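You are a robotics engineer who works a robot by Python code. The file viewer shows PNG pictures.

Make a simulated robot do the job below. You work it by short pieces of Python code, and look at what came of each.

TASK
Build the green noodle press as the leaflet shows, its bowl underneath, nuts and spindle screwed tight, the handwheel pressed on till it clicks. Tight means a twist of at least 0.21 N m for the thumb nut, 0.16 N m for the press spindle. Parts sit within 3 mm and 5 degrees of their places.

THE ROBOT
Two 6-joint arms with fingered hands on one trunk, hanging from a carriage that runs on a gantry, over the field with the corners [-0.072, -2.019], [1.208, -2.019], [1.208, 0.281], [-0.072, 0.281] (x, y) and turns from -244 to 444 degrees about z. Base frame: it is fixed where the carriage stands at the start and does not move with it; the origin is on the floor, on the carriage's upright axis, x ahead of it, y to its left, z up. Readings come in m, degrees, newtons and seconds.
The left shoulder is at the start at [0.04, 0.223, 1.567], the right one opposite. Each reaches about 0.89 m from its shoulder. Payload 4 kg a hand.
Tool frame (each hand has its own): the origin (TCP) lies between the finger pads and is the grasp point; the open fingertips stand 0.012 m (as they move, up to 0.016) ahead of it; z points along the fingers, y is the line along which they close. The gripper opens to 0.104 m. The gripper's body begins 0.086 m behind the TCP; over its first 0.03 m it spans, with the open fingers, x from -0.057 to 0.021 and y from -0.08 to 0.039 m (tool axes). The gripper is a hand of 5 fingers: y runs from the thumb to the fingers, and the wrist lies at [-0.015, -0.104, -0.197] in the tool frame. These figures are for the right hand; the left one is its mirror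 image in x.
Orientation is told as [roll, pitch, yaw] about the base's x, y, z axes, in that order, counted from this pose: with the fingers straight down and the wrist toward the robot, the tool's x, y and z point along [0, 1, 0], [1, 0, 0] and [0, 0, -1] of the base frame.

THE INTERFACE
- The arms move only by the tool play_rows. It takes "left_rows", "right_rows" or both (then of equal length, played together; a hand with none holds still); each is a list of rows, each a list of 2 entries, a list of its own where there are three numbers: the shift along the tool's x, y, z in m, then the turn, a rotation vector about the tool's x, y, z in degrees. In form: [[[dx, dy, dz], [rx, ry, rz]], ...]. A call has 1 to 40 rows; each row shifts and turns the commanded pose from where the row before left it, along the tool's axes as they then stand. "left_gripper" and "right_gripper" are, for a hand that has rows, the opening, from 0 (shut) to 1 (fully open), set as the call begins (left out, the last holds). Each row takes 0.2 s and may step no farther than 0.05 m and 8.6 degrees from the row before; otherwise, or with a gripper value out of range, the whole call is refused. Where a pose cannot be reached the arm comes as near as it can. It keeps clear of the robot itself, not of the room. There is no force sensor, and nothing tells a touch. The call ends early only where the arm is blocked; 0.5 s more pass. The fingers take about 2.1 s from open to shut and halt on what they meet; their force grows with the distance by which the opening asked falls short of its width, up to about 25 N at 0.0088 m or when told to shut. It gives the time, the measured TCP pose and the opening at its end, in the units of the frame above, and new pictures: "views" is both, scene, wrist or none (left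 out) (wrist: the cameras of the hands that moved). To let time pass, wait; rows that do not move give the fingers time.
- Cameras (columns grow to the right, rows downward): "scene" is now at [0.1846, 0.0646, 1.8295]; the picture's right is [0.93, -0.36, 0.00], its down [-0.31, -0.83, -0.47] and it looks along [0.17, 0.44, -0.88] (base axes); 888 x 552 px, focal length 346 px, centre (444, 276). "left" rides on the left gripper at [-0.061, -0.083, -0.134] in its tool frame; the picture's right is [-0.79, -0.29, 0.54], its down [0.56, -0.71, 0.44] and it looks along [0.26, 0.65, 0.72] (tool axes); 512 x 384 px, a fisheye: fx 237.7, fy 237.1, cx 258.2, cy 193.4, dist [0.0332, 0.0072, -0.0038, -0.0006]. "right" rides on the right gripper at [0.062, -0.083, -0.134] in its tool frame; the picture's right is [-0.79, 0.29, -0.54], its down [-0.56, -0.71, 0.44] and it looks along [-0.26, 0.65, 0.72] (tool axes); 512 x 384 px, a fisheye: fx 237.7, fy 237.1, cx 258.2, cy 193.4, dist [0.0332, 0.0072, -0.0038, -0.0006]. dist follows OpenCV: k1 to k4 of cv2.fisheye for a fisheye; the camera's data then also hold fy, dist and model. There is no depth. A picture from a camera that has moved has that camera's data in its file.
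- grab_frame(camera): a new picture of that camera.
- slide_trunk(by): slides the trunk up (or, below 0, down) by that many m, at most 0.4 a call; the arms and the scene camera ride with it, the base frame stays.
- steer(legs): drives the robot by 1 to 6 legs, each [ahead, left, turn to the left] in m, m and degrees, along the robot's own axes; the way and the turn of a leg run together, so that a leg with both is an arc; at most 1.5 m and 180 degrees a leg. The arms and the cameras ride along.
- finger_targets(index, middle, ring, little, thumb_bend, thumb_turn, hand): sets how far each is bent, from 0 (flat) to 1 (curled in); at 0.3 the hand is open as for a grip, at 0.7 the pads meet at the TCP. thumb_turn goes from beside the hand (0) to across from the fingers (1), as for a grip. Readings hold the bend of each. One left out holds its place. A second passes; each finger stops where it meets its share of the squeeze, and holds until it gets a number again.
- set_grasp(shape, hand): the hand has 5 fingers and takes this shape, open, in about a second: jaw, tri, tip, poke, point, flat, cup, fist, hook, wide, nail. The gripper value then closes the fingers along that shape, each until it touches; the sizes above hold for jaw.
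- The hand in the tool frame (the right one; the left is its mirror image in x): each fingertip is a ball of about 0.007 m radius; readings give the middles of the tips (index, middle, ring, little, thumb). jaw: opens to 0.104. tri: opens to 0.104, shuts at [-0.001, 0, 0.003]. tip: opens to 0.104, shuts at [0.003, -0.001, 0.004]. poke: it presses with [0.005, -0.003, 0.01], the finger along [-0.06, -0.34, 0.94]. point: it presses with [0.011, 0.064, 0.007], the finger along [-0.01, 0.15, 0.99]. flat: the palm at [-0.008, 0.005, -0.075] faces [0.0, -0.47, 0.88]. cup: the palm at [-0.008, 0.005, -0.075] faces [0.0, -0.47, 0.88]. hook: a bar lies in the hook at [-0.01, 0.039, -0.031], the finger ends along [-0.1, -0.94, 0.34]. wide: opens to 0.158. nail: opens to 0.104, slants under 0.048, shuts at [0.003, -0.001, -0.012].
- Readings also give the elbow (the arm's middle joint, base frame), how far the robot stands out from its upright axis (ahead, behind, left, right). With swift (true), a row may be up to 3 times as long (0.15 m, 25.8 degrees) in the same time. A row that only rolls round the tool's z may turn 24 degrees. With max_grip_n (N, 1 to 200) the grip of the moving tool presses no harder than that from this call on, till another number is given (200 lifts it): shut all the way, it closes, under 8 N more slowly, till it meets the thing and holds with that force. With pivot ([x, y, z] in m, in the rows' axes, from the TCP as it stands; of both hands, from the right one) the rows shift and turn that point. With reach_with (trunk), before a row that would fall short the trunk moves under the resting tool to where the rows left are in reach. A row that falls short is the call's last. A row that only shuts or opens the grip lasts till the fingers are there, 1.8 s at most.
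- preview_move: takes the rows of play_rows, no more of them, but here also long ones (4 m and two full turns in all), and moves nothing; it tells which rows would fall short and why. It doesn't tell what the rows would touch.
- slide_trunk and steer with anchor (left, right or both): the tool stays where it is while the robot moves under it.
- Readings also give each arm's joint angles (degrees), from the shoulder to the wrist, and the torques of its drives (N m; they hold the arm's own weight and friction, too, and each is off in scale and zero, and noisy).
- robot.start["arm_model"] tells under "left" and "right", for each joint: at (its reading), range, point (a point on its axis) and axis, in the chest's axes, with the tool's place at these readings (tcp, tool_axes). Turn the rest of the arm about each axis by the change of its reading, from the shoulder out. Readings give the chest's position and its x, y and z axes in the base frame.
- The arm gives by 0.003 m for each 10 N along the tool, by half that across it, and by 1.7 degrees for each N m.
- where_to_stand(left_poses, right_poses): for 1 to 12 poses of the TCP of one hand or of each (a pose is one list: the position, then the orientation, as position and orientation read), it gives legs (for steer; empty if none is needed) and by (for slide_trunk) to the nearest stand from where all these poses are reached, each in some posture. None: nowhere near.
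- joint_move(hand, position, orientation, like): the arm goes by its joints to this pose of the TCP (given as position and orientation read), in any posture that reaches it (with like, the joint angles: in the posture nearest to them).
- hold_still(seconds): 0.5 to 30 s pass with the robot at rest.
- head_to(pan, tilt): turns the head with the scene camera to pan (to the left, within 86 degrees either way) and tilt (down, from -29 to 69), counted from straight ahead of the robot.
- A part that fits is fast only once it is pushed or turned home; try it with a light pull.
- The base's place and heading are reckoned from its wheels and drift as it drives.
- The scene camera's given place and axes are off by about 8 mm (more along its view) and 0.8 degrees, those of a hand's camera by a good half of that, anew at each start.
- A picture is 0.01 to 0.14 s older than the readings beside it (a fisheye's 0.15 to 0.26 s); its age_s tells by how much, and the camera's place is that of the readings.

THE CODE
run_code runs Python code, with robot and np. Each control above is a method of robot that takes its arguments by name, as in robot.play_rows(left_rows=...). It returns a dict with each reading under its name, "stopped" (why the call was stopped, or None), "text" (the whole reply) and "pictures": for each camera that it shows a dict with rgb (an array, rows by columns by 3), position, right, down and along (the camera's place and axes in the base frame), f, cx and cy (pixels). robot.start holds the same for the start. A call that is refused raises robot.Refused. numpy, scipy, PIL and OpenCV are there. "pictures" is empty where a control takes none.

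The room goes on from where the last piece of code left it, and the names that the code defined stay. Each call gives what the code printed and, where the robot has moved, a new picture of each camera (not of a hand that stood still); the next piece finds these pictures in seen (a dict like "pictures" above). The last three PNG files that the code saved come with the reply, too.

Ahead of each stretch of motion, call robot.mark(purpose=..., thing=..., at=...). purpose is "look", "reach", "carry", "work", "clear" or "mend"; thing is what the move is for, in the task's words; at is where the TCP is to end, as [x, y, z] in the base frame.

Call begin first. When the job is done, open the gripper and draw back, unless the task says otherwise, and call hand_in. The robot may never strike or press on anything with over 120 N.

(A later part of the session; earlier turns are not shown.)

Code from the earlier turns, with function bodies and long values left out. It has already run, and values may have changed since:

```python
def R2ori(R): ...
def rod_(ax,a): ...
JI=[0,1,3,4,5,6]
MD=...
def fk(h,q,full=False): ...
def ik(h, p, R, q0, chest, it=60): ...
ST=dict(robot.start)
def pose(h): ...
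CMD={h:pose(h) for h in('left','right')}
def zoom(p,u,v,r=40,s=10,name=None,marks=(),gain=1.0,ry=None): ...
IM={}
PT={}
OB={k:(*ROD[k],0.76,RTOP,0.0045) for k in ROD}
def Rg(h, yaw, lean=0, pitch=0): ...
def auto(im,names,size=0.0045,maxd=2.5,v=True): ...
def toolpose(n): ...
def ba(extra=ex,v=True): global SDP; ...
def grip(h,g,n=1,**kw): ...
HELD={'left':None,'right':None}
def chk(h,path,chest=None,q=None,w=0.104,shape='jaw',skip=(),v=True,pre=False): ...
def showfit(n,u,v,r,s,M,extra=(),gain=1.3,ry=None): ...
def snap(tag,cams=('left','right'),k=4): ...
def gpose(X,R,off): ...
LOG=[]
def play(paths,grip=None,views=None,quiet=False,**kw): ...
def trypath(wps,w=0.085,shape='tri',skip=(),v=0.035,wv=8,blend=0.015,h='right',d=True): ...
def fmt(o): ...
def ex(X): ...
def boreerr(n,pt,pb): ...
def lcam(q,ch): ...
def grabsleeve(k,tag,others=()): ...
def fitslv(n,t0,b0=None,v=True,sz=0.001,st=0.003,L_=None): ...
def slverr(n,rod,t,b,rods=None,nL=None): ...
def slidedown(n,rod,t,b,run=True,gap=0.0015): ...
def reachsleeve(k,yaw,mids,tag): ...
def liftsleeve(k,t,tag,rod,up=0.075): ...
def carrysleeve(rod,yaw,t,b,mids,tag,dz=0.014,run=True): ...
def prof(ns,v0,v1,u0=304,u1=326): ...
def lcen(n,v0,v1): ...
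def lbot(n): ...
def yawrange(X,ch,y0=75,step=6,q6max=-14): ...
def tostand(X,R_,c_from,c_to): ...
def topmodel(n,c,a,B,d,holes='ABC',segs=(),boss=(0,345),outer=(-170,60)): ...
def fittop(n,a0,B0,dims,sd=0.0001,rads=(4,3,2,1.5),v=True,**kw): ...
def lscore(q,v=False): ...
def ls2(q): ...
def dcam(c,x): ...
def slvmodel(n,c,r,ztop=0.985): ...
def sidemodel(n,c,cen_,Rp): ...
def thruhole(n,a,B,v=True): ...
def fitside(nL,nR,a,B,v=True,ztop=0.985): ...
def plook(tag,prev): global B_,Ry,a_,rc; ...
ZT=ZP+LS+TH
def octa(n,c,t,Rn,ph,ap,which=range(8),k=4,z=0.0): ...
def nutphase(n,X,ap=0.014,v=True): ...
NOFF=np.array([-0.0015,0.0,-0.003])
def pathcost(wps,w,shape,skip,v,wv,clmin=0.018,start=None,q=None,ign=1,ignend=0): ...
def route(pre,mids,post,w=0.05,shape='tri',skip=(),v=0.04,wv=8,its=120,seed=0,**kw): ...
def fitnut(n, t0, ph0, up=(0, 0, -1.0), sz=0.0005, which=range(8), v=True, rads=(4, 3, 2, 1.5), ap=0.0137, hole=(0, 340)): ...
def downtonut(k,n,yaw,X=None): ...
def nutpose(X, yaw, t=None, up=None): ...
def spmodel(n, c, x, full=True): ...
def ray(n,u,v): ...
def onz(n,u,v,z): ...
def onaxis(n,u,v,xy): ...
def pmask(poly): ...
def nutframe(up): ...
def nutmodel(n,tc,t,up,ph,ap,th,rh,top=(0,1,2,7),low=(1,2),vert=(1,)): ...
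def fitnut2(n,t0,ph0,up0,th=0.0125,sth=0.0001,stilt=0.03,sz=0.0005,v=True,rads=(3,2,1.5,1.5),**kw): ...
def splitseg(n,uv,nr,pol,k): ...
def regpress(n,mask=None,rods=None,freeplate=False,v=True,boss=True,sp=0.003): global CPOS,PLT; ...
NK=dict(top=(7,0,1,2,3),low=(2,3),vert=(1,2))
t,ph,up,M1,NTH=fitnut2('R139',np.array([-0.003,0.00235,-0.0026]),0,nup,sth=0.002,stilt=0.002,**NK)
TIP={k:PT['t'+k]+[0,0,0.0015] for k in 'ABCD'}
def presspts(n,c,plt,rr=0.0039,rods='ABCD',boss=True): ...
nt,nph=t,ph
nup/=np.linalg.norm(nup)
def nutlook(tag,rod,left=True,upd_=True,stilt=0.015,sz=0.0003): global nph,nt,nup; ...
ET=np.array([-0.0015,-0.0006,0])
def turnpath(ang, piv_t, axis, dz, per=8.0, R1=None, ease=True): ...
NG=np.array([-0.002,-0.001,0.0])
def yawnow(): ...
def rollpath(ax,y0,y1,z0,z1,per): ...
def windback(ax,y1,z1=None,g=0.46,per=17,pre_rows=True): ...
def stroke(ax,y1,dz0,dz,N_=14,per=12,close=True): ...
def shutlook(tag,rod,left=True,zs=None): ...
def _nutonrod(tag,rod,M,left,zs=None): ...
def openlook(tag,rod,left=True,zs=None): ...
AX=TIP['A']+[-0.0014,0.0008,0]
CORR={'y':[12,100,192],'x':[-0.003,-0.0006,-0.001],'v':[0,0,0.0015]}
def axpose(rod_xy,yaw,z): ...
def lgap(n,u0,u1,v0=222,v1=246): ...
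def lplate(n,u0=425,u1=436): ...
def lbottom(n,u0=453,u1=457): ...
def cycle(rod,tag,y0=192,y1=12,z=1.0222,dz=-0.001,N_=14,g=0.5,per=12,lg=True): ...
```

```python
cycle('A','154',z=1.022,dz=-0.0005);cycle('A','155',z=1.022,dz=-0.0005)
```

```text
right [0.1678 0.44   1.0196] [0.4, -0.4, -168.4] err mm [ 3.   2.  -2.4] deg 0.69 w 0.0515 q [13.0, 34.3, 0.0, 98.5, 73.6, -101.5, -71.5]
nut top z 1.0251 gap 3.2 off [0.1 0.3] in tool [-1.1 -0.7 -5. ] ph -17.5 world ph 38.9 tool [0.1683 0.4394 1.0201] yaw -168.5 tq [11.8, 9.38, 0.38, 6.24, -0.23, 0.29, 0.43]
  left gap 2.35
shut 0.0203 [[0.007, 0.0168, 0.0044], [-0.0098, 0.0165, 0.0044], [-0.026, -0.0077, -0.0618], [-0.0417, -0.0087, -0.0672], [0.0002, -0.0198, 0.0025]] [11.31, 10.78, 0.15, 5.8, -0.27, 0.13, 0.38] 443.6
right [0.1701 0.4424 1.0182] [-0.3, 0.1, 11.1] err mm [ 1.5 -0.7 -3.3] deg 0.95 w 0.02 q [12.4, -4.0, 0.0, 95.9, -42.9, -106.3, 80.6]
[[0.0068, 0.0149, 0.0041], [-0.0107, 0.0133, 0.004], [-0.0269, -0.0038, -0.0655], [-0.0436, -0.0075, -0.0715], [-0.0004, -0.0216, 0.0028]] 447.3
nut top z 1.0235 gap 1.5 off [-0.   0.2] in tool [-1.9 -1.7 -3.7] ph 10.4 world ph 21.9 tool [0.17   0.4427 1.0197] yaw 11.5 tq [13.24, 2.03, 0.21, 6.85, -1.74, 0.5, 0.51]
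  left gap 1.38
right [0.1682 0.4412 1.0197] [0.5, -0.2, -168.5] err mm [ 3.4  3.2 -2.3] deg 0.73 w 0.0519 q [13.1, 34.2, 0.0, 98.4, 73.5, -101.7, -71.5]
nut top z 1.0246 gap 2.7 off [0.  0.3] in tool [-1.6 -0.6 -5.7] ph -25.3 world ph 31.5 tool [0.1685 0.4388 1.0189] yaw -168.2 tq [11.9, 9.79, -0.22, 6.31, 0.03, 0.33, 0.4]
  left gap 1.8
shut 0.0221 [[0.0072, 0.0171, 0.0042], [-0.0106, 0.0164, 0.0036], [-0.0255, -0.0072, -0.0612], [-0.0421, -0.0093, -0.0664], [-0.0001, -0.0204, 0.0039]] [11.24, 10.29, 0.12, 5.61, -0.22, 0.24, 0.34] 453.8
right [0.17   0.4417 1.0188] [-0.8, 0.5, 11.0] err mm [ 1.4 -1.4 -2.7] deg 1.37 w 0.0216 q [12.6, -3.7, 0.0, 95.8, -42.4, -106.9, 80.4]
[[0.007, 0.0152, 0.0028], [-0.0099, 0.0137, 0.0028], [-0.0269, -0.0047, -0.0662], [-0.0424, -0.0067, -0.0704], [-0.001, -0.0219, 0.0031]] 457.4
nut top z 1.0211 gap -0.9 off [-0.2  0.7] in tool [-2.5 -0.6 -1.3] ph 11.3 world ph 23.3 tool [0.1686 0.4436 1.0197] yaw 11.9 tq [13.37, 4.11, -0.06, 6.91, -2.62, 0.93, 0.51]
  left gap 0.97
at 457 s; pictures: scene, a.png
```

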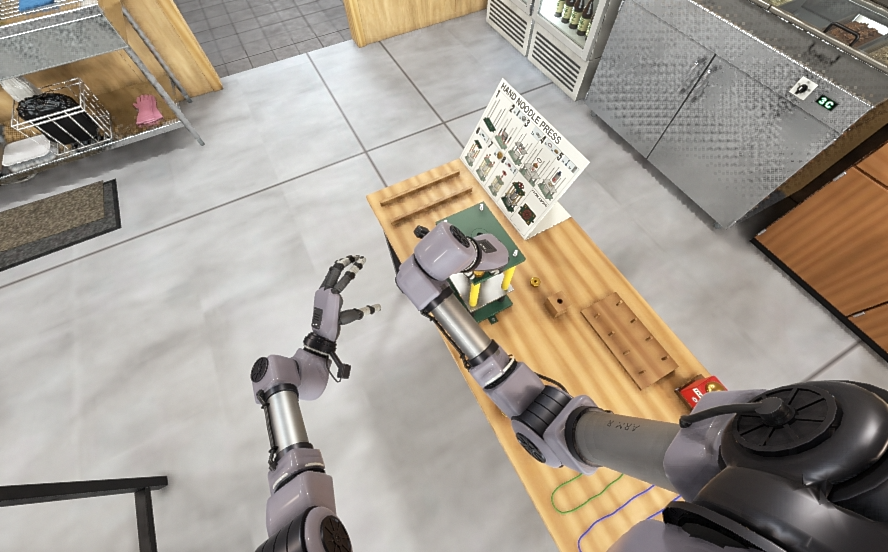

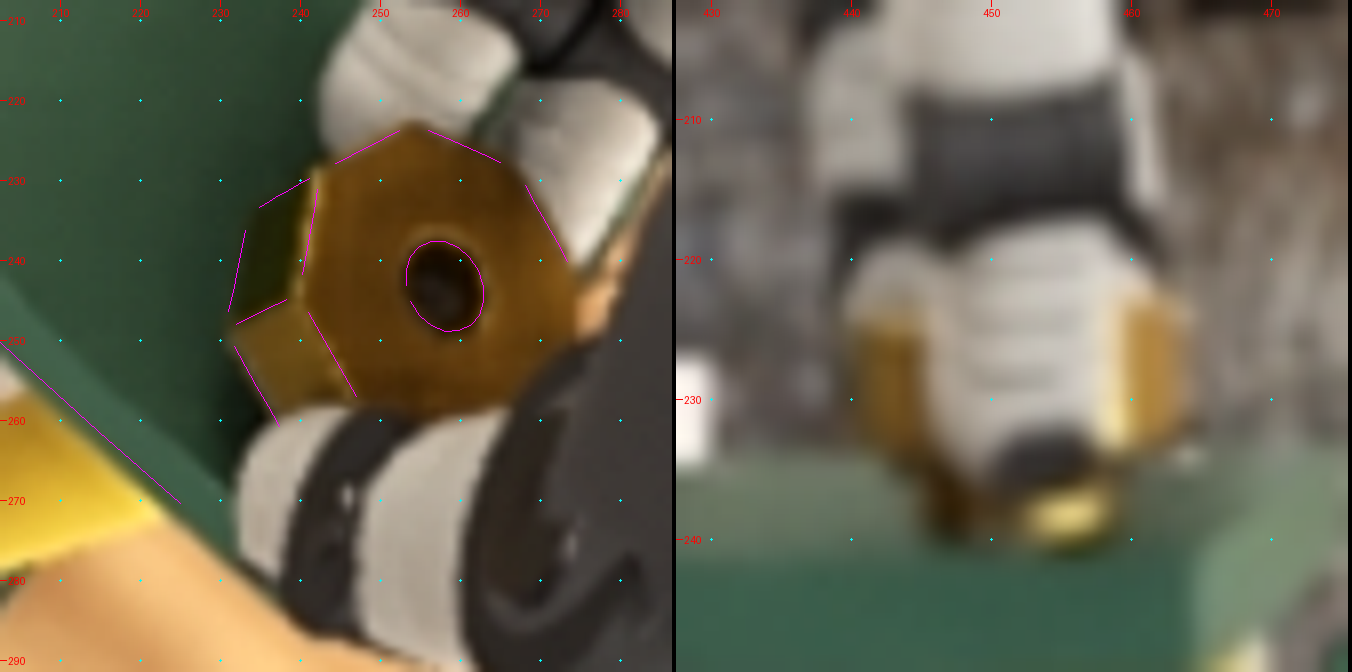

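```python
windback(AX,192,z1=1.0222,g=0.5)
openlook('156','A');print('  left gap',round(lplate('L156')-lbottom('L156'),2))
stroke(AX,79.5,0,-0.0005,N_=25)
shutlook('156s','A');print('  left gap',round(lplate('L156s')-lbottom('L156s'),2))
```

```text
right [0.1688 0.4388 1.0212] [0.5, -0.3, -168.5] err mm [ 4.   0.8 -1. ] deg 0.77 w 0.0517 q [13.1, 34.5, 0.0, 98.8, 73.8, -101.7, -71.1]
nut top z 1.0244 gap 2.4 off [ 0.2 -0.1] in tool [-1.5  0.4 -2.8] ph -29.0 world ph 27.4 tool [0.1696 0.4388 1.0216] yaw -168.6 tq [11.99, 9.53, 0.1, 6.02, 0.04, 0.2, 0.28]
  left gap 1.48
shut 0.0198 [[0.0068, 0.0172, 0.0046], [-0.0104, 0.0169, 0.0043], [-0.026, -0.0066, -0.0601], [-0.042, -0.0082, -0.0654], [-0.001, -0.0188, 0.0028]] [11.84, 11.4, 0.7, 5.34, -0.21, -0.07, 0.4] 463.6
right [0.1677 0.4423 1.0214] [0.1, 0.8, 78.7] err mm [ 2.6 -0.9 -0.3] deg 1.14 w 0.0178 q [-2.7, 9.5, 0.0, 117.9, -7.0, -82.9, 27.6]
[[0.0068, 0.0156, 0.0029], [-0.01, 0.0137, 0.0024], [-0.0267, -0.0033, -0.0657], [-0.043, -0.0076, -0.07], [0.0004, -0.0199, 0.0026]] 466.3
nut top z 1.0242 gap 2.3 off [-0.7  0.4] in tool [-1.2 -1.2 -2.3] ph -25.0 world ph 9.0 tool [0.1671 0.4421 1.022 ] yaw 79.0 tq [7.78, 5.23, 0.38, 6.22, -1.86, 0.83, 0.25]
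  left gap 0.88
at 466 s; pictures: scene, right, a.png
```

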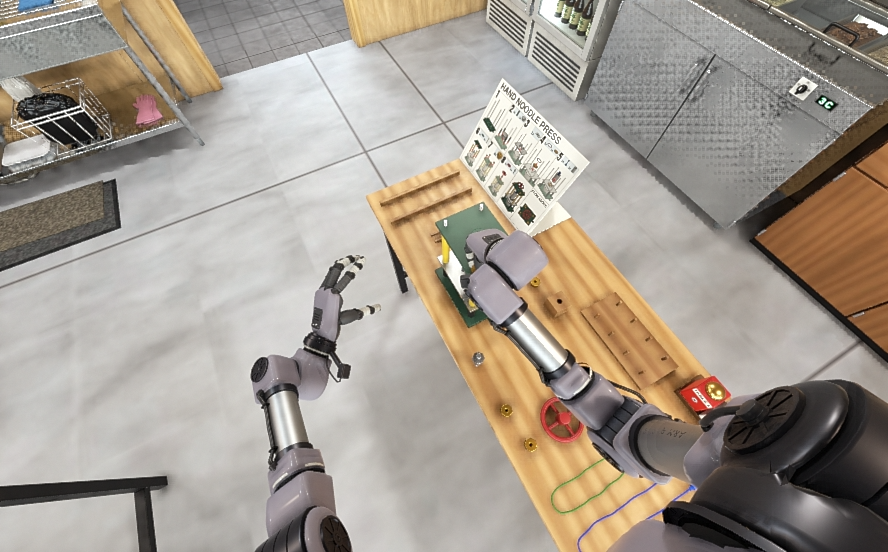

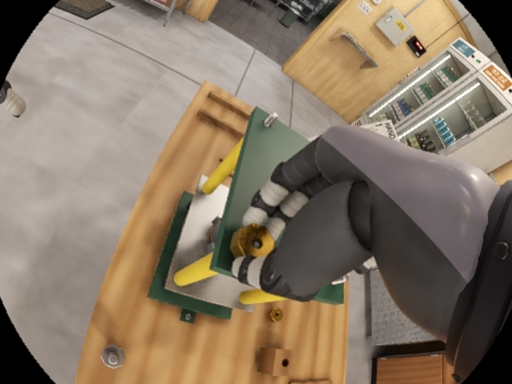

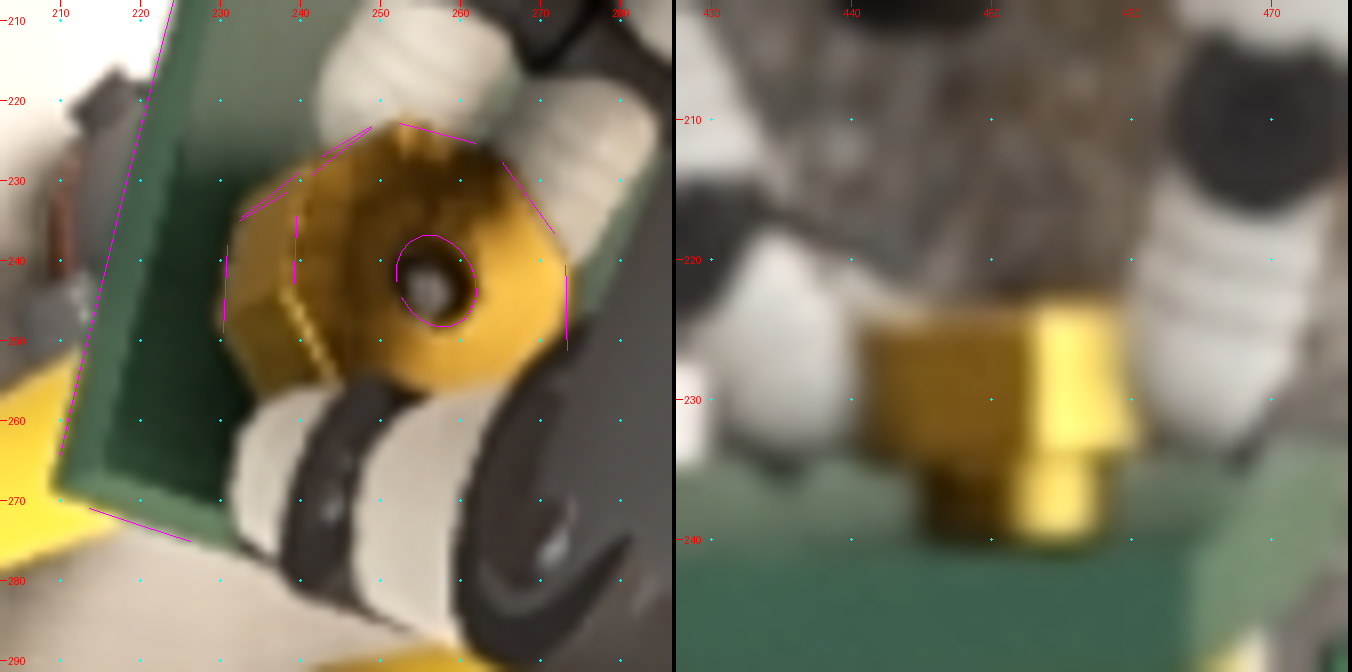

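```python
stroke(AX,12,0,-0.0003,N_=25,close=False)
shutlook('156t','A');print('  left gap',round(lplate('L156t')-lbottom('L156t'),2))
```

```text
right [0.1693 0.4425 1.021 ] [-0.7, 0.6, 11.4] err mm [ 0.7 -0.6 -0.4] deg 1.10 w 0.0174 q [12.6, -3.8, 0.0, 96.2, -42.3, -106.8, 80.1]
[[0.0071, 0.015, 0.003], [-0.01, 0.0143, 0.0039], [-0.0267, -0.0033, -0.0657], [-0.043, -0.0076, -0.07], [-0.0007, -0.0208, 0.0034]] 468.1
nut top z 1.0227 gap 0.8 off [-0.1  0.1] in tool [-2.  -1.6 -1.6] ph 13.1 world ph 24.5 tool [0.1698 0.4427 1.0211] yaw 11.5 tq [11.59, 3.96, -0.43, 5.84, -2.37, 0.45, 0.39]
  left gap 0.92
at 468 s; pictures: scene, right, a.png
```

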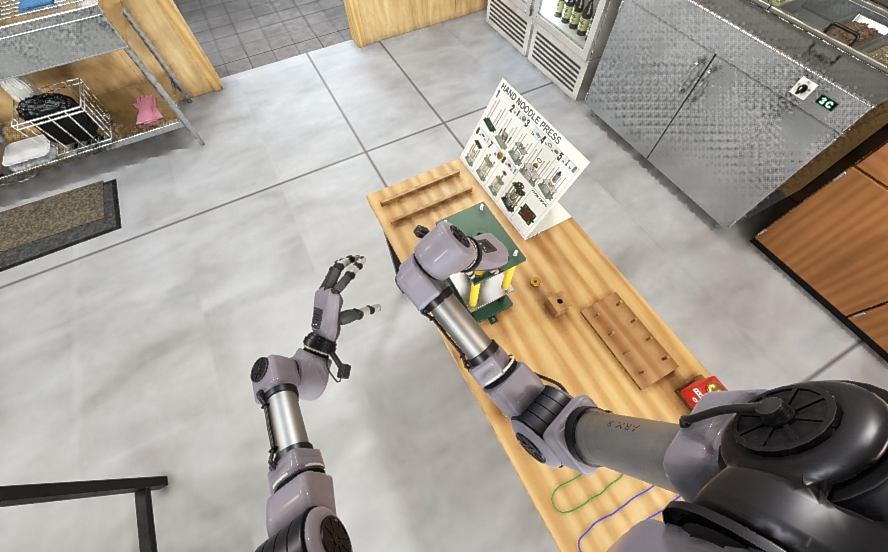

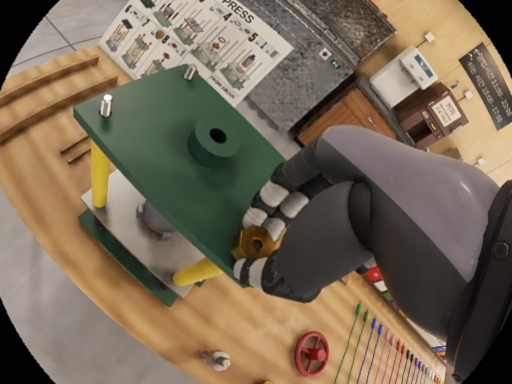

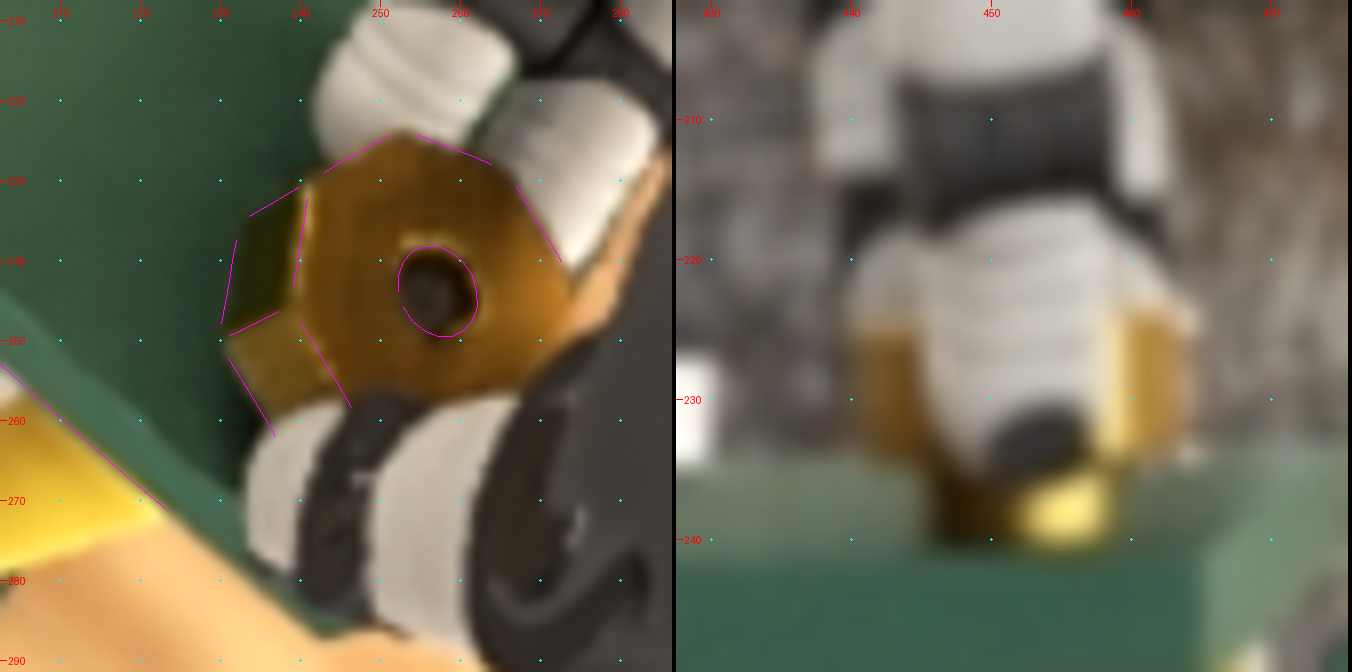

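```python
windback(AX,192,z1=1.0212,g=0.5)
openlook('157','A');print('  left gap',round(lplate('L157')-lbottom('L157'),2))
stroke(AX,79.5,0,-0.0005,N_=25)
shutlook('157s','A');print('  left gap',round(lplate('L157s')-lbottom('L157s'),2))
```

```text
right [0.1686 0.4399 1.0207] [0.3, -0.3, -168.4] err mm [ 3.8  1.9 -0.5] deg 0.58 w 0.0518 q [12.9, 34.2, 0.0, 98.6, 73.5, -101.5, -71.5]
nut top z 1.0235 gap 1.6 off [0.2 0.1] in tool [-0.9 -0.4 -3.8] ph -24.4 world ph 31.9 tool [0.1687 0.4394 1.0197] yaw -168.7 tq [11.81, 9.45, -0.48, 5.7, -0.1, 0.21, 0.44]
  left gap 0.93
shut 0.0184 [[0.0073, 0.0161, 0.0047], [-0.0096, 0.0154, 0.0039], [-0.0259, -0.0067, -0.0621], [-0.0421, -0.0085, -0.0675], [-0.0005, -0.0204, 0.003]] [10.78, 10.34, 0.15, 6.22, -0.18, 0.1, 0.38] 474.5
right [0.1656 0.4417 1.0191] [0.5, 0.5, 79.2] err mm [ 0.5 -1.5 -1.6] deg 0.77 w 0.0178 q [-3.0, 9.5, 0.0, 117.9, -6.7, -82.0, 27.4]
[[0.0072, 0.0133, 0.0021], [-0.0096, 0.0154, 0.0039], [-0.0272, -0.0054, -0.0647], [-0.0428, -0.0075, -0.0711], [0.0023, -0.0199, 0.002]] 477.3
nut top z 1.0232 gap 1.3 off [-0.8  0.8] in tool [-3.  -1.9 -3.6] ph -12.7 world ph 21.8 tool [0.1653 0.4435 1.0196] yaw 79.5 tq [7.6, 7.63, -0.36, 7.15, -3.2, 0.29, 0.35]
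  left gap 0.97
at 477 s; pictures: scene, right, a.png
```

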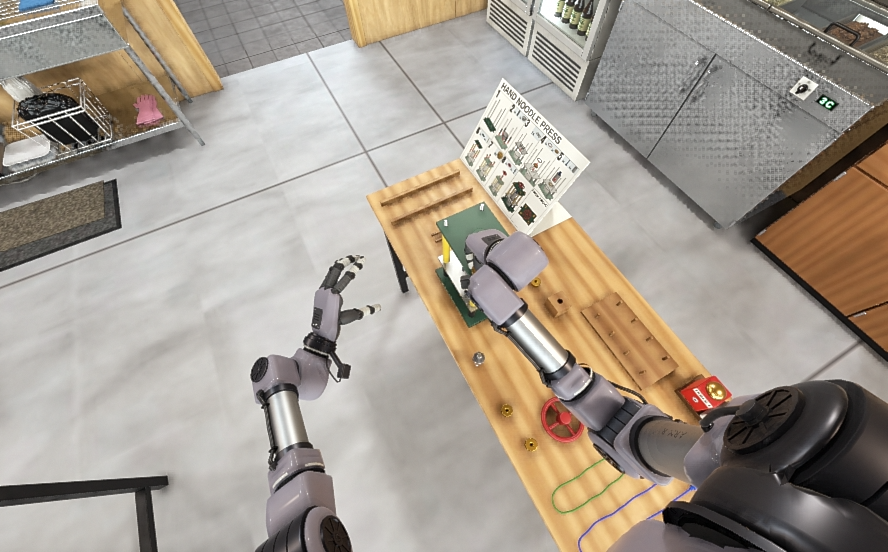

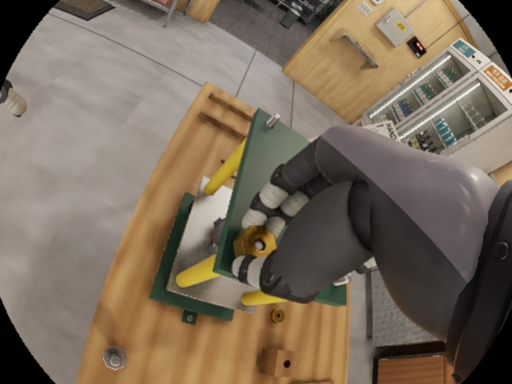

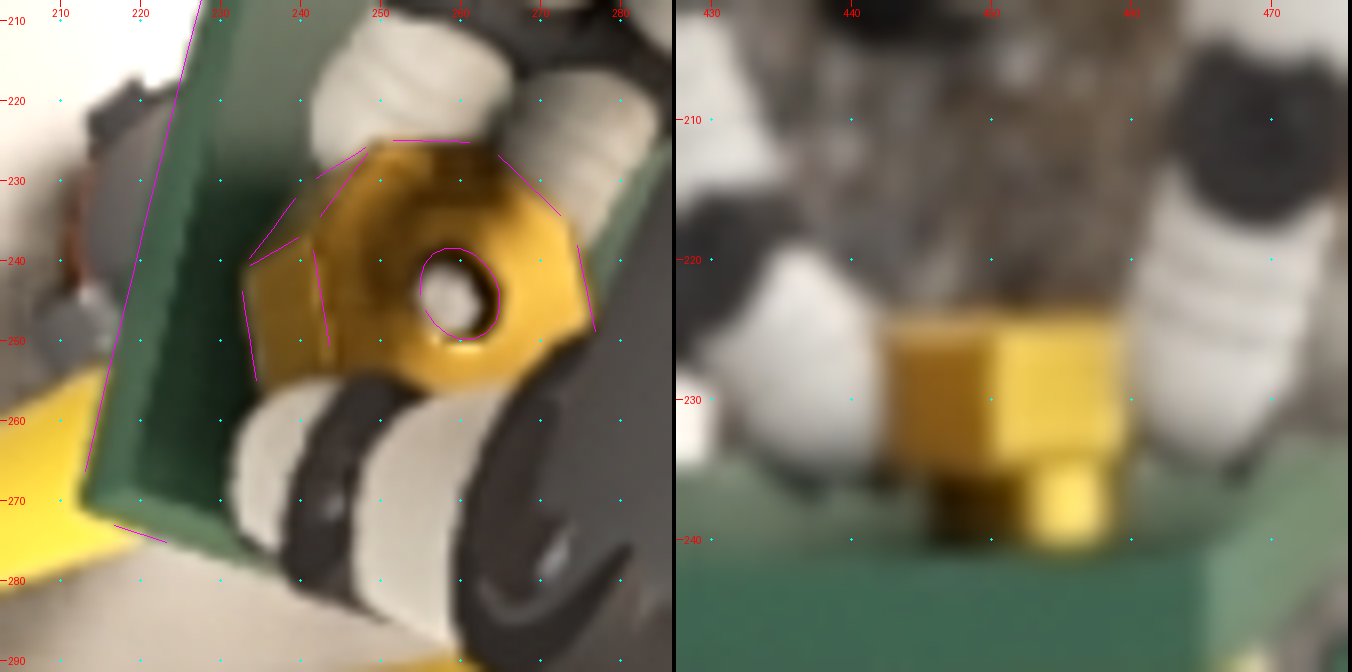

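```python
stroke(AX,49.5,0,0,N_=25,close=False,per=10)
shutlook('157t','A');print('  left gap',round(lplate('L157t')-lbottom('L157t'),2))
```

```text
right [0.1648 0.4469 1.019 ] [0.4, 0.6, 49.6] err mm [-1.9  3.1 -1.7] deg 0.73 w 0.017 q [3.0, -0.4, 0.0, 109.7, -29.2, -89.5, 48.9]
[[0.0061, 0.0108, 0.0033], [-0.0096, 0.0154, 0.0039], [-0.0272, -0.0054, -0.0647], [-0.0428, -0.0075, -0.0711], [-0.0045, -0.0211, 0.0022]] 478.5
nut top z 1.0217 gap -0.2 off [-0.7  2.5] in tool [-6.7 -1.7 -2.6] ph 1.7 world ph 6.6 tool [0.164  0.4484 1.0191] yaw 49.9 tq [7.51, 7.87, -0.05, 6.23, -3.97, -0.69, 0.43]
  left gap 0.77
at 478 s; pictures: scene, right, a.png
```

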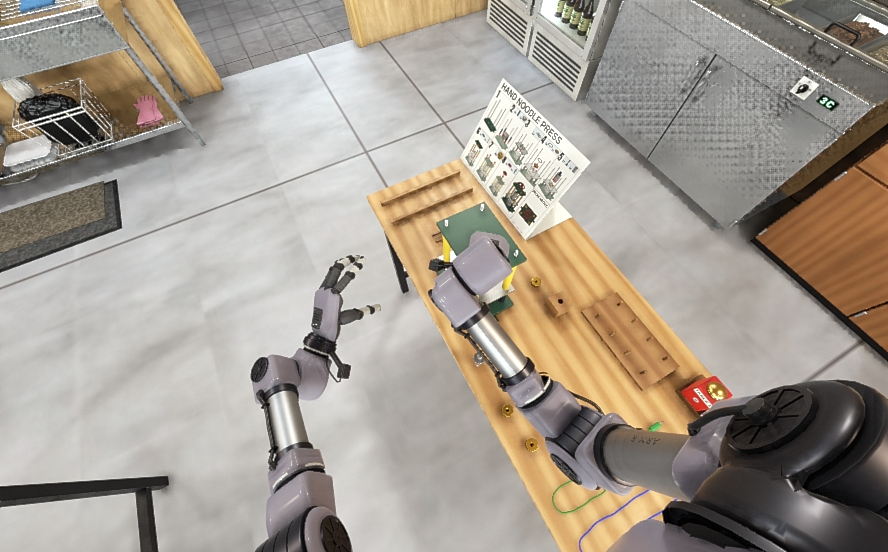

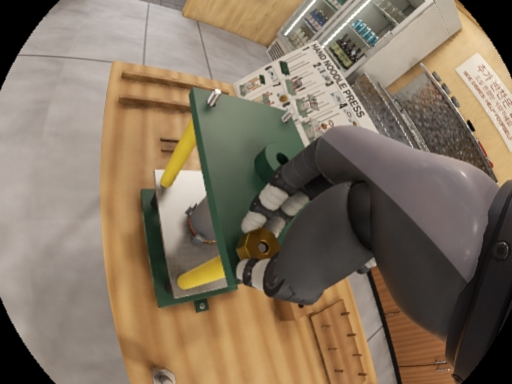

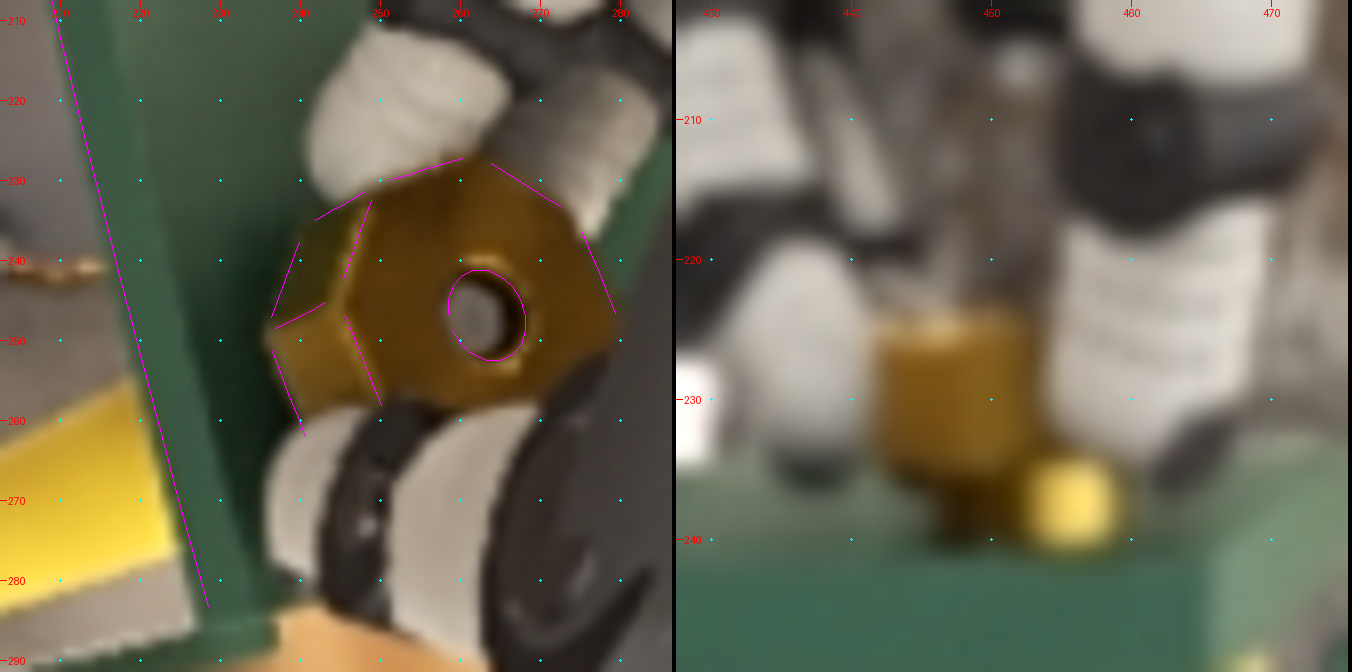

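```python
print(JI)
LR=[l for l in LOG if l['h']=='right'];print(len(LR))
def linkframes(q):
    a,B,pts,axs=fk('right',q,True);return a,B,np.array(pts),np.array(axs)
a,B,pts,axs=linkframes(np.array(ST['right_joint angles']));print(len(pts));
for i in range(len(pts)): print(i,(B.T@(pts[i]-a)).round(3),(B.T@axs[i]).round(3))
```

```text
[0, 1, 3, 4, 5, 6]
186
6
0 [-0.215 -0.4   -0.418] [-0.577  0.816 -0.012]
1 [-0.256 -0.342 -0.419] [-0.816 -0.576  0.055]
2 [-0.216 -0.313 -0.077] [-0.577  0.817 -0.005]
3 [-0.132 -0.253 -0.087] [ 0.754  0.53  -0.389]
4 [-0.015 -0.104 -0.197] [-0.657  0.602 -0.453]
5 [-0.015 -0.071 -0.153] [-0.     0.602  0.799]
at 478 s; pictures: none, as the robot has not moved
```

```python
def chain(q):
    m=MD['right'];R=np.eye(3);t=np.zeros(3);pts=[];axs=[];Rs=[]
    for i in JI:
        pts.append(R@m['pt'][i]+t);axs.append(R@m['ax'][i]);Ri=rod_(m['ax'][i],np.radians(q[i]-m['at'][i]));t=t+R@(m['pt'][i]-Ri@m['pt'][i]);R=R@Ri;Rs.append(R)
    return np.array(pts),np.array(axs),Rs,R@m['tcp']+t,R@m['R']
def gfeat(q,j):
    pts,axs,Rs,a,B=chain(q);u=np.cross([0,0,1.],axs[j]);f=[1.0]
    for k in range(j,6):
        if k>j: f.append(u@(pts[k]-pts[j]))
        f+=list(u@Rs[k]*0.1)
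    return np.array(f)
def lastdir(l):
    P_=[l['start']]+l['path'];ch=np.array(l['chest']);qe=ik('right',*P_[-1],l['q'],ch,10)[0];d=np.zeros(7)
    for pp in P_[-2::-1][:4]:
        dq=qe-ik('right',*pp,qe,ch,10)[0];d=np.where((d==0)&(np.abs(dq)>0.15),np.sign(dq),d)
    return d
DIRS=[];prev=np.zeros(7)
for l in LR: d=lastdir(l);prev=np.where(d==0,prev,d);DIRS.append(prev.copy())
GM=[]
for j in range(6):
    X=np.array([np.r_[gfeat(l['q'],j),d[JI[j]]] for l,d in zip(LR,DIRS)]);y=np.array([l['tq'][JI[j]] for l in LR]);w=np.ones(len(y))
    for it in range(20):
        th=np.linalg.solve((X*w[:,None]).T@X+1e-4*np.eye(X.shape[1]),(X*w[:,None]).T@y);r=y-X@th;s=1.48*np.median(np.abs(r));w=1/(1+(r/(1.5*s))**2)
    GM.append((th,s));print(j,'sd',round(s,3),'friction',round(th[-1],3))
def wrench(q,tq,d,v=True):
    pts,axs,Rs,a,B=chain(q);r=np.array([tq[JI[j]]-np.r_[gfeat(q,j),d[JI[j]]]@GM[j][0] for j in range(6)]);s=np.array([g[1] for g in GM])
    J=np.array([np.r_[np.cross(axs[j],pts[j]-a)@B*-1*-1 if 0 else np.cross(axs[j],a-pts[j])@B,axs[j]@B] for j in range(6)])
    Pm=np.diag(1/np.array([15,15,15,0.12,0.12,1.0])**2);H=np.linalg.inv(J.T@(J/s[:,None]**2)+Pm);w=H@J.T@(r/s**2)
    if v: print('hand exerts F',w[:3].round(1),'M',w[3:].round(2),'sd Mz %.2f'%np.sqrt(H[5,5]))
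    return w
for l,d in list(zip(LR,DIRS))[-26:]:
    print(round(R2ori(l['pose'][1])[2]%360),len(l['path']),end=' ');wrench(l['q'],l['tq'],d)
```

```text
0 sd 0.545 friction 0.005
1 sd 0.751 friction 0.107
2 sd 0.428 friction -0.027
3 sd 0.132 friction -0.004
4 sd 0.113 friction -0.007
5 sd 0.052 friction -0.001
192 13 hand exerts F [-0.4 -0.4 -0.9] M [ 0.02 -0.   -0.03] sd Mz 0.09
192 1 hand exerts F [-0.2 -0.6 -2.7] M [ 0.   -0.02  0.12] sd Mz 0.09
11 16 hand exerts F [-4.4  5.5 -1.3] M [ 0.01 -0.06  0.08] sd Mz 0.09
192 13 hand exerts F [ 0.1 -0.6 -1.2] M [0.01 0.03 0.02] sd Mz 0.09
192 1 hand exerts F [ 0.5 -0.1 -0.1] M [0.01 0.02 0.01] sd Mz 0.09
11 16 hand exerts F [-1.2  3.9 -0.9] M [-0.02 -0.03  0.12] sd Mz 0.09
192 13 hand exerts F [ 0.5 -0.1  0.2] M [-0.   -0.01  0.  ] sd Mz 0.09
192 1 hand exerts F [-0.3  0.5 -0.3] M [-0.01 -0.01 -0.04] sd Mz 0.09
12 16 hand exerts F [3.9 7.5 3.1] M [-0.   -0.    0.06] sd Mz 0.09
192 13 hand exerts F [-0.   0.1  0.5] M [-0.01  0.   -0.06] sd Mz 0.09
192 1 hand exerts F [-0.2 -0.  -0.3] M [-0.02  0.03 -0.01] sd Mz 0.09
11 16 hand exerts F [-0.8  6.3 -1.9] M [-0.01 -0.04  0.04] sd Mz 0.09
192 13 hand exerts F [-0.  -0.3 -0.4] M [0.03 0.   0.09] sd Mz 0.09
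192 1 hand exerts F [ 0.5 -1.2 -0.1] M [-0.02 -0.01  0.03] sd Mz 0.09
11 16 hand exerts F [ 1.6  1.7 -1.1] M [ 0.02 -0.07  0.15] sd Mz 0.09
192 13 hand exerts F [ 0.1  0.3 -0.9] M [-0.   -0.    0.04] sd Mz 0.09
191 1 hand exerts F [-0.1 -0.6  0.9] M [-0.02 -0.    0.  ] sd Mz 0.09
11 16 hand exerts F [ 2.4  7.1 -1.3] M [-0.02 -0.06  0.02] sd Mz 0.09
192 13 hand exerts F [ 0.1  0.2 -0.4] M [-0.01  0.01 -0.12] sd Mz 0.09
191 1 hand exerts F [ 1.2 -1.8 -1.2] M [-0.05  0.02 -0.  ] sd Mz 0.09
79 11 hand exerts F [-3.5  4.   2.8] M [ 0.02 -0.02  0.01] sd Mz 0.09
11 7 hand exerts F [0.4 7.5 1.3] M [-0.02 -0.08 -0.  ] sd Mz 0.09
192 13 hand exerts F [ 0.3 -0.1 -0.1] M [-0.    0.02  0.07] sd Mz 0.09
191 1 hand exerts F [ 0.9 -0.5  0.1] M [ 0.01 -0.03  0.02] sd Mz 0.09
79 11 hand exerts F [-8.6  2.1 -1.1] M [ 0.03 -0.    0.34] sd Mz 0.09
50 4 hand exerts F [-11.5   8.3   1.1] M [ 0.07 -0.05  0.54] sd Mz 0.09
at 478 s; pictures: none, as the robot has not moved
```

```python
def twist(v=True):
    l=[l for l in LOG if l['h']=='right'][-1];return wrench(np.array(ST['right_joint angles']),np.array(ST['right_joint torques']),np.zeros(7),v)
OB['nA']=(*TIP['A'][:2],ZT,1.0235,0.0155);HELD['right']=None
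p,R=CMD['right'];R_=Rg('right',66.7);tg=gpose(PT['n1']+[0,0,0.04],R_,NOFF)
wps=route([(p+[0,0,0.04],R)],[[0.30,0.42,1.06,55],[0.38,0.42,0.97,62]],[tg],w=0.052,clmin=0.027,ign=2,its=140,v=0.038)
path=trypath(wps,w=0.052,v=0.038,blend=0.02)
```

```text
route [[0.304, 0.433, 1.054, 49.98], [0.355, 0.424, 0.94, 74.678]] cost 7.23 pen 1.52
chk right n 15 err 0.0001 margin 18 step 12 clear 0.011 nA row 0 end [ -6.  27.   0.  65.   2. -31.  46.]  | every row is in reach
11:nA 26:nA 29:nA 29:B 37:B 28:tp10 27:tp10 42:tp10 45:tp10 47:tp10 29:tp10 27:tp10 24:blk 22:blk 21:blk
[0.167 0.444 1.035] [ 0.  0. 50.] [  3.  -1. 112. -30. -91.  47.]
[0.177 0.443 1.059] [ 0.  0. 50.] [  5.   1. 115. -28. -96.  46.]
[0.212 0.44  1.059] [ 0.  0. 50.] [  2.  10. 118. -20. -97.  50.]
[0.248 0.437 1.057] [ 0.  0. 50.] [ -2.  20. 119. -12. -96.  55.]
[0.283 0.434 1.055] [ 0.  0. 50.] [ -7.  30. 120.  -2. -94.  63.]
[0.311 0.431 1.037] [ 0.  0. 54.] [-14.  40. 119.   5. -84.  68.]
[0.326 0.429 1.005] [ 0.  0. 61.] [-19.  43. 115.   7. -72.  66.]
[0.34  0.426 0.973] [ 0.  0. 68.] [-23.  45. 109.   9. -60.  61.]
[0.354 0.425 0.94 ] [ 0.  0. 73.] [-23.  44. 103.  11. -51.  54.]
[0.363 0.428 0.906] [ 0.  0. 73.] [-20.  39.  96.  10. -47.  50.]
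[0.371 0.431 0.872] [ 0.  0. 71.] [-16.  35.  87.   7. -43.  47.]
[0.379 0.435 0.837] [ 0.  0. 69.] [-12.  31.  78.   5. -38.  46.]
[0.385 0.438 0.81 ] [ 0.  0. 67.] [ -8.  29.  69.   3. -33.  46.]
[0.388 0.439 0.799] [ 0.  0. 67.] [ -6.  28.  66.   2. -31.  46.]
[0.388 0.44  0.796] [ 0.  0. 67.] [ -6.  27.  65.   2. -31.  46.]
at 478 s; pictures: scene
```

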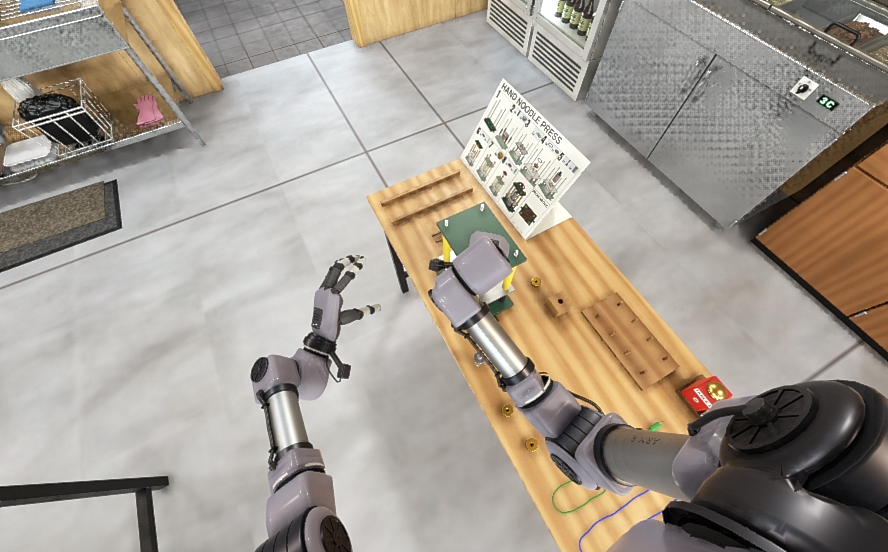

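```python
def leave(path,what,k_at,g=0.5,thing='thumb nut'):
    c=chk('right',path,w=0.052,shape='tri',v=False,pre=True);assert c['ok'] and c['step']<20
    p=CMD['right'][0];robot.mark(purpose='clear',thing=thing,at=[float(p[0]),float(p[1]),float(p[2]+0.04)])
    grip('right',g,n=1,max_grip_n=200)
    robot.mark(purpose='reach',thing=what,at=[float(v) for v in k_at]);play({'right':path})
leave(path,'thumb nut',[0.389,0.439,0.757])
snap('158');auto('R158',['n1'],maxd=4);ba(ex,v=False)
x,M=nutphase('R158',PT['n1']);showfit('R158',232,252,45,9,M).save('a.png');print(toolpose('R158')[0],pose('right')[0])
zoom(IM['L158'],410,232,70,7,'b.png',gain=1.5,ry=26)
```

```text
w 0.0501 tips [[0.0077, 0.0328, 0.0039], [-0.0097, 0.0333, 0.0038], [-0.0252, -0.0075, -0.0562], [-0.042, -0.0092, -0.0615], [-0.0007, -0.034, 0.003]] bend [0.5, 0.5, 0.95, 0.96, 0.51, 1.0] t 480.0
right [0.3921 0.4359 0.7944] [-0.5, 0.8, 66.1] err mm [ 3.8 -3.7 -1.6] deg 1.12 w 0.0504 q [-5.8, 27.6, 0.0, 64.5, 2.5, -31.8, 45.6]
R158 n1(0.5,-0.4)
R158 xy [0.3899 0.439 ] phase 21.6 apothem 0.0142 hole 0.0041
[0.3922 0.4349 0.7946] [0.3921 0.4359 0.7944]
at 483 s; pictures: scene, right, a.png, b.png
```

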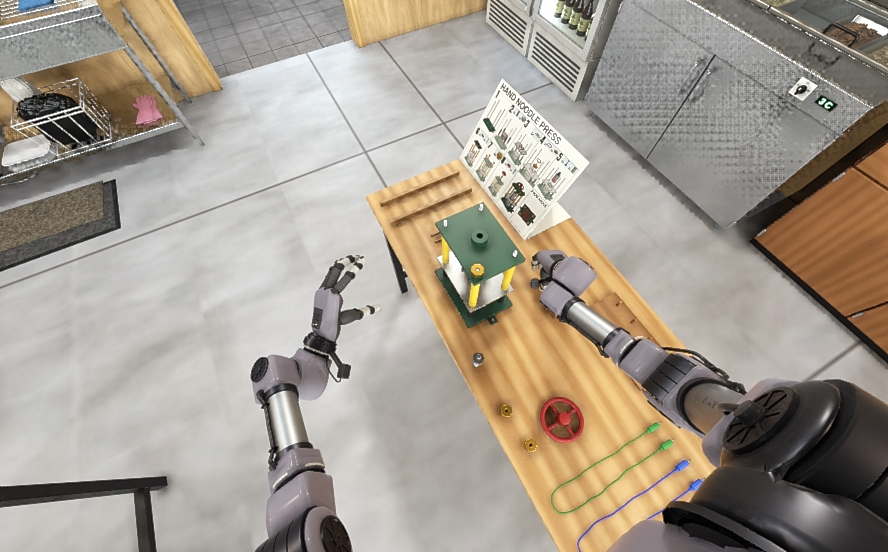

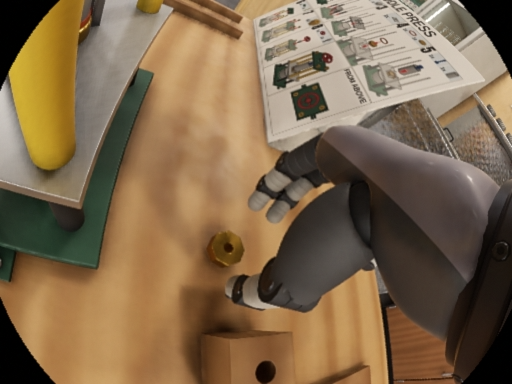

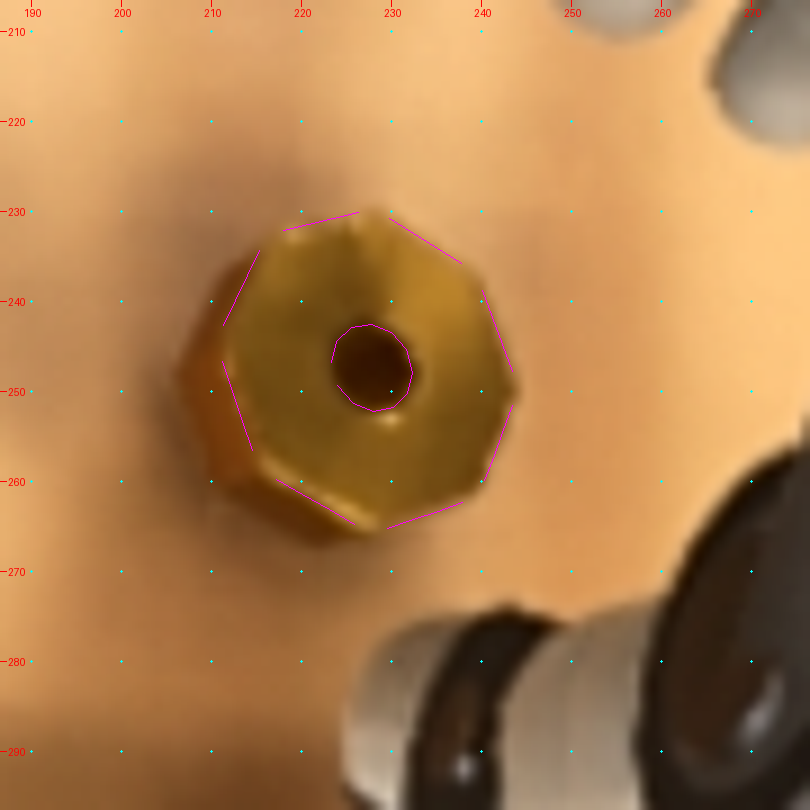

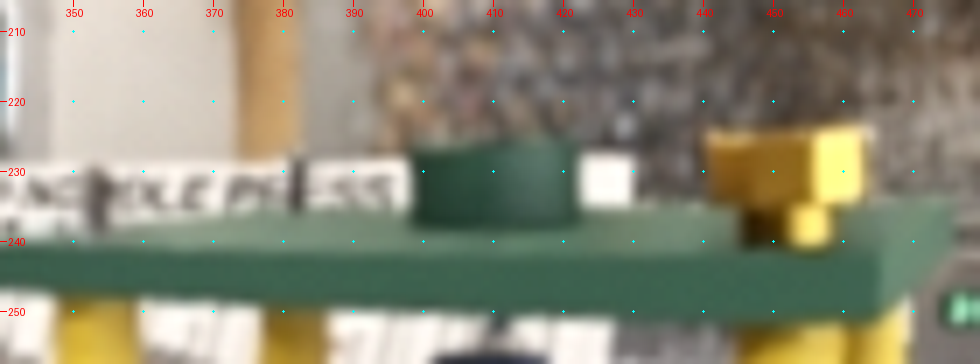

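```python
def takenut(k,tag,yaw,X):
    global nt,nph,nup
    downtonut(k,'R'+tag,yaw,X)
    snap(tag+'a',cams=('right',));n='R'+tag+'a';pm,Rm=toolpose(n);nup=Rm[2].copy();t0=Rm.T@(X-pm)
    t,ph,M=fitnut(n,t0,0,up=nup,sz=0.0008);print('nut in open hand',(t*1e3).round(1),round(ph,1),(t0*1e3).round(1));return t,ph,M
t,ph,M=takenut('n1','158',66.7,np.r_[x[:2],PT['n1'][2]]);showfit('R158a',255,245,45,9,M).save('a.png')
assert np.abs(t-NOFF).max()<0.004
def closenut(k,tag,t,ph):
    global nt,nph
    grip('right',0.0,n=1,max_grip_n=14);OB.pop(k,None)
    snap(tag+'b',cams=('right',));nt,nph,up,M,_=fitnut2('R'+tag+'b',np.array([-0.002,-0.001,t[2]]),ph,nup,th=NTH,stilt=0.005,rads=(4,3,2,1.5),**NK);print(nt,nph);showfit('R'+tag+'b',255,245,45,9,M).save('b.png')
    HELD['right']=np.array([[*(nt+[0,0,0.007]),0.014]])
closenut('n1','158',t,ph)
p,R=CMD['right'];tg=nutpose(TIP['D']+[0,0,0.012],165)
wps=route([(p+[0,0,0.05],R)],[[0.36,0.47,0.96,90],[0.33,0.54,1.07,130]],[(tg[0]+[0,0,0.008],tg[1]),tg],w=0.025,clmin=0.025,ign=2,ignend=2,its=140,v=0.038)
path=trypath(wps,w=0.025,v=0.038,blend=0.02)
```

```text
chk right n 6 err 0.0000 margin 47 step 4 clear 0.016 blk row 5 end [  1.  24.   0.  50.  -1. -21.  44.]  | every row is in reach
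right [0.3879 0.442  0.7568] [0.0, -0.3, 66.6] err mm [ 3.3 -2.4 -0.5] deg 0.96 w 0.0504 q [0.4, 24.2, 0.0, 50.3, -1.3, -22.0, 44.7]
fit mm [-1.28 -1.16 -2.22  1.09 14.05  4.11] sd [0.36 0.46 0.74 2.33 0.1  0.08] rms 0.74
nut in open hand [-1.3 -1.2 -2.2] 0.6 [-2.1 -1.7 -1.6]
w 0.0213 tips [[0.0064, 0.0171, 0.0053], [-0.0096, 0.0184, 0.0042], [-0.0264, -0.0073, -0.0607], [-0.0412, -0.0089, -0.0655], [-0.0008, -0.0186, 0.003]] bend [0.62, 0.62, 0.99, 0.99, 0.62, 1.0] t 486.9
fit mm [-2.23  0.69 -2.47 -3.09  0.27  0.34 13.9  12.64  4.05] sd [0.23 0.31 0.46 2.45 0.47 0.48 0.07 0.1  0.08] rms 0.49
[-0.0022  0.0007 -0.0025] -1.767973817473786
route [[0.363, 0.489, 0.987, 115.754], [0.311, 0.556, 1.059, 141.507]] cost 5.49 pen 0.0
chk right n 17 err 0.0001 margin 22 step 10 clear 0.019 table row 0 end [ 39.  36.   0.  58.  64. -93. -74.] held 0.011 D row 16 | every row is in reach
18:table 31:yB 27:tp10 28:tp10 38:tp10 54:tp11 46:tp12 38:tp12 32:tp12 25:tp12 26:tp13 40:D 31:D 27:D 27:D 23:D 22:D
[0.385 0.444 0.772] [ 0. -1. 67.] [ -2.  25.  56.   0. -25.  44.]
[0.384 0.445 0.8  ] [ 0. -1. 68.] [ -6.  27.  65.   3. -31.  45.]
[0.382 0.451 0.832] [ 0. -1. 74.] [ -9.  31.  74.  11. -34.  36.]
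[0.378 0.458 0.86 ] [ 0. -1. 82.] [-10.  35.  80.  20. -36.  27.]
[0.375 0.464 0.888] [ 0. -0. 89.] [-12.  40.  85.  30. -38.  18.]
[0.371 0.471 0.916] [ 0. -0. 97.] [-12.  45.  89.  39. -40.  10.]
[0.368 0.478 0.944] [  0.  -0. 104.] [-13.  51.  92.  49. -41.   2.]
[0.365 0.485 0.972] [  0.  -0. 112.] [-12.  56.  93.  59. -43.  -7.]
[0.356 0.498 0.996] [  0.  -0. 119.] [ -8.  58.  93.  67. -48. -17.]
[0.341 0.518 1.018] [  0.   0. 127.] [  1.  55.  90.  71. -57. -27.]
[0.325 0.538 1.039] [  0.   0. 134.] [ 10.  52.  87.  72. -67. -36.]
[0.31  0.556 1.056] [  0.  -0. 142.] [ 19.  48.  82.  72. -76. -44.]
[0.297 0.567 1.058] [  0.  -0. 149.] [ 25.  44.  76.  70. -83. -53.]
[0.283 0.578 1.057] [ -0.  -0. 157.] [ 32.  40.  69.  68. -88. -63.]
[0.272 0.586 1.055] [ -0.  -0. 163.] [ 37.  37.  62.  65. -92. -70.]
[0.269 0.588 1.05 ] [ -0.  -0. 165.] [ 39.  36.  59.  64. -93. -73.]
[0.269 0.589 1.048] [ -0.  -0. 165.] [ 39.  36.  58.  64. -93. -74.]
at 487 s; pictures: scene, right, a.png, b.png
```

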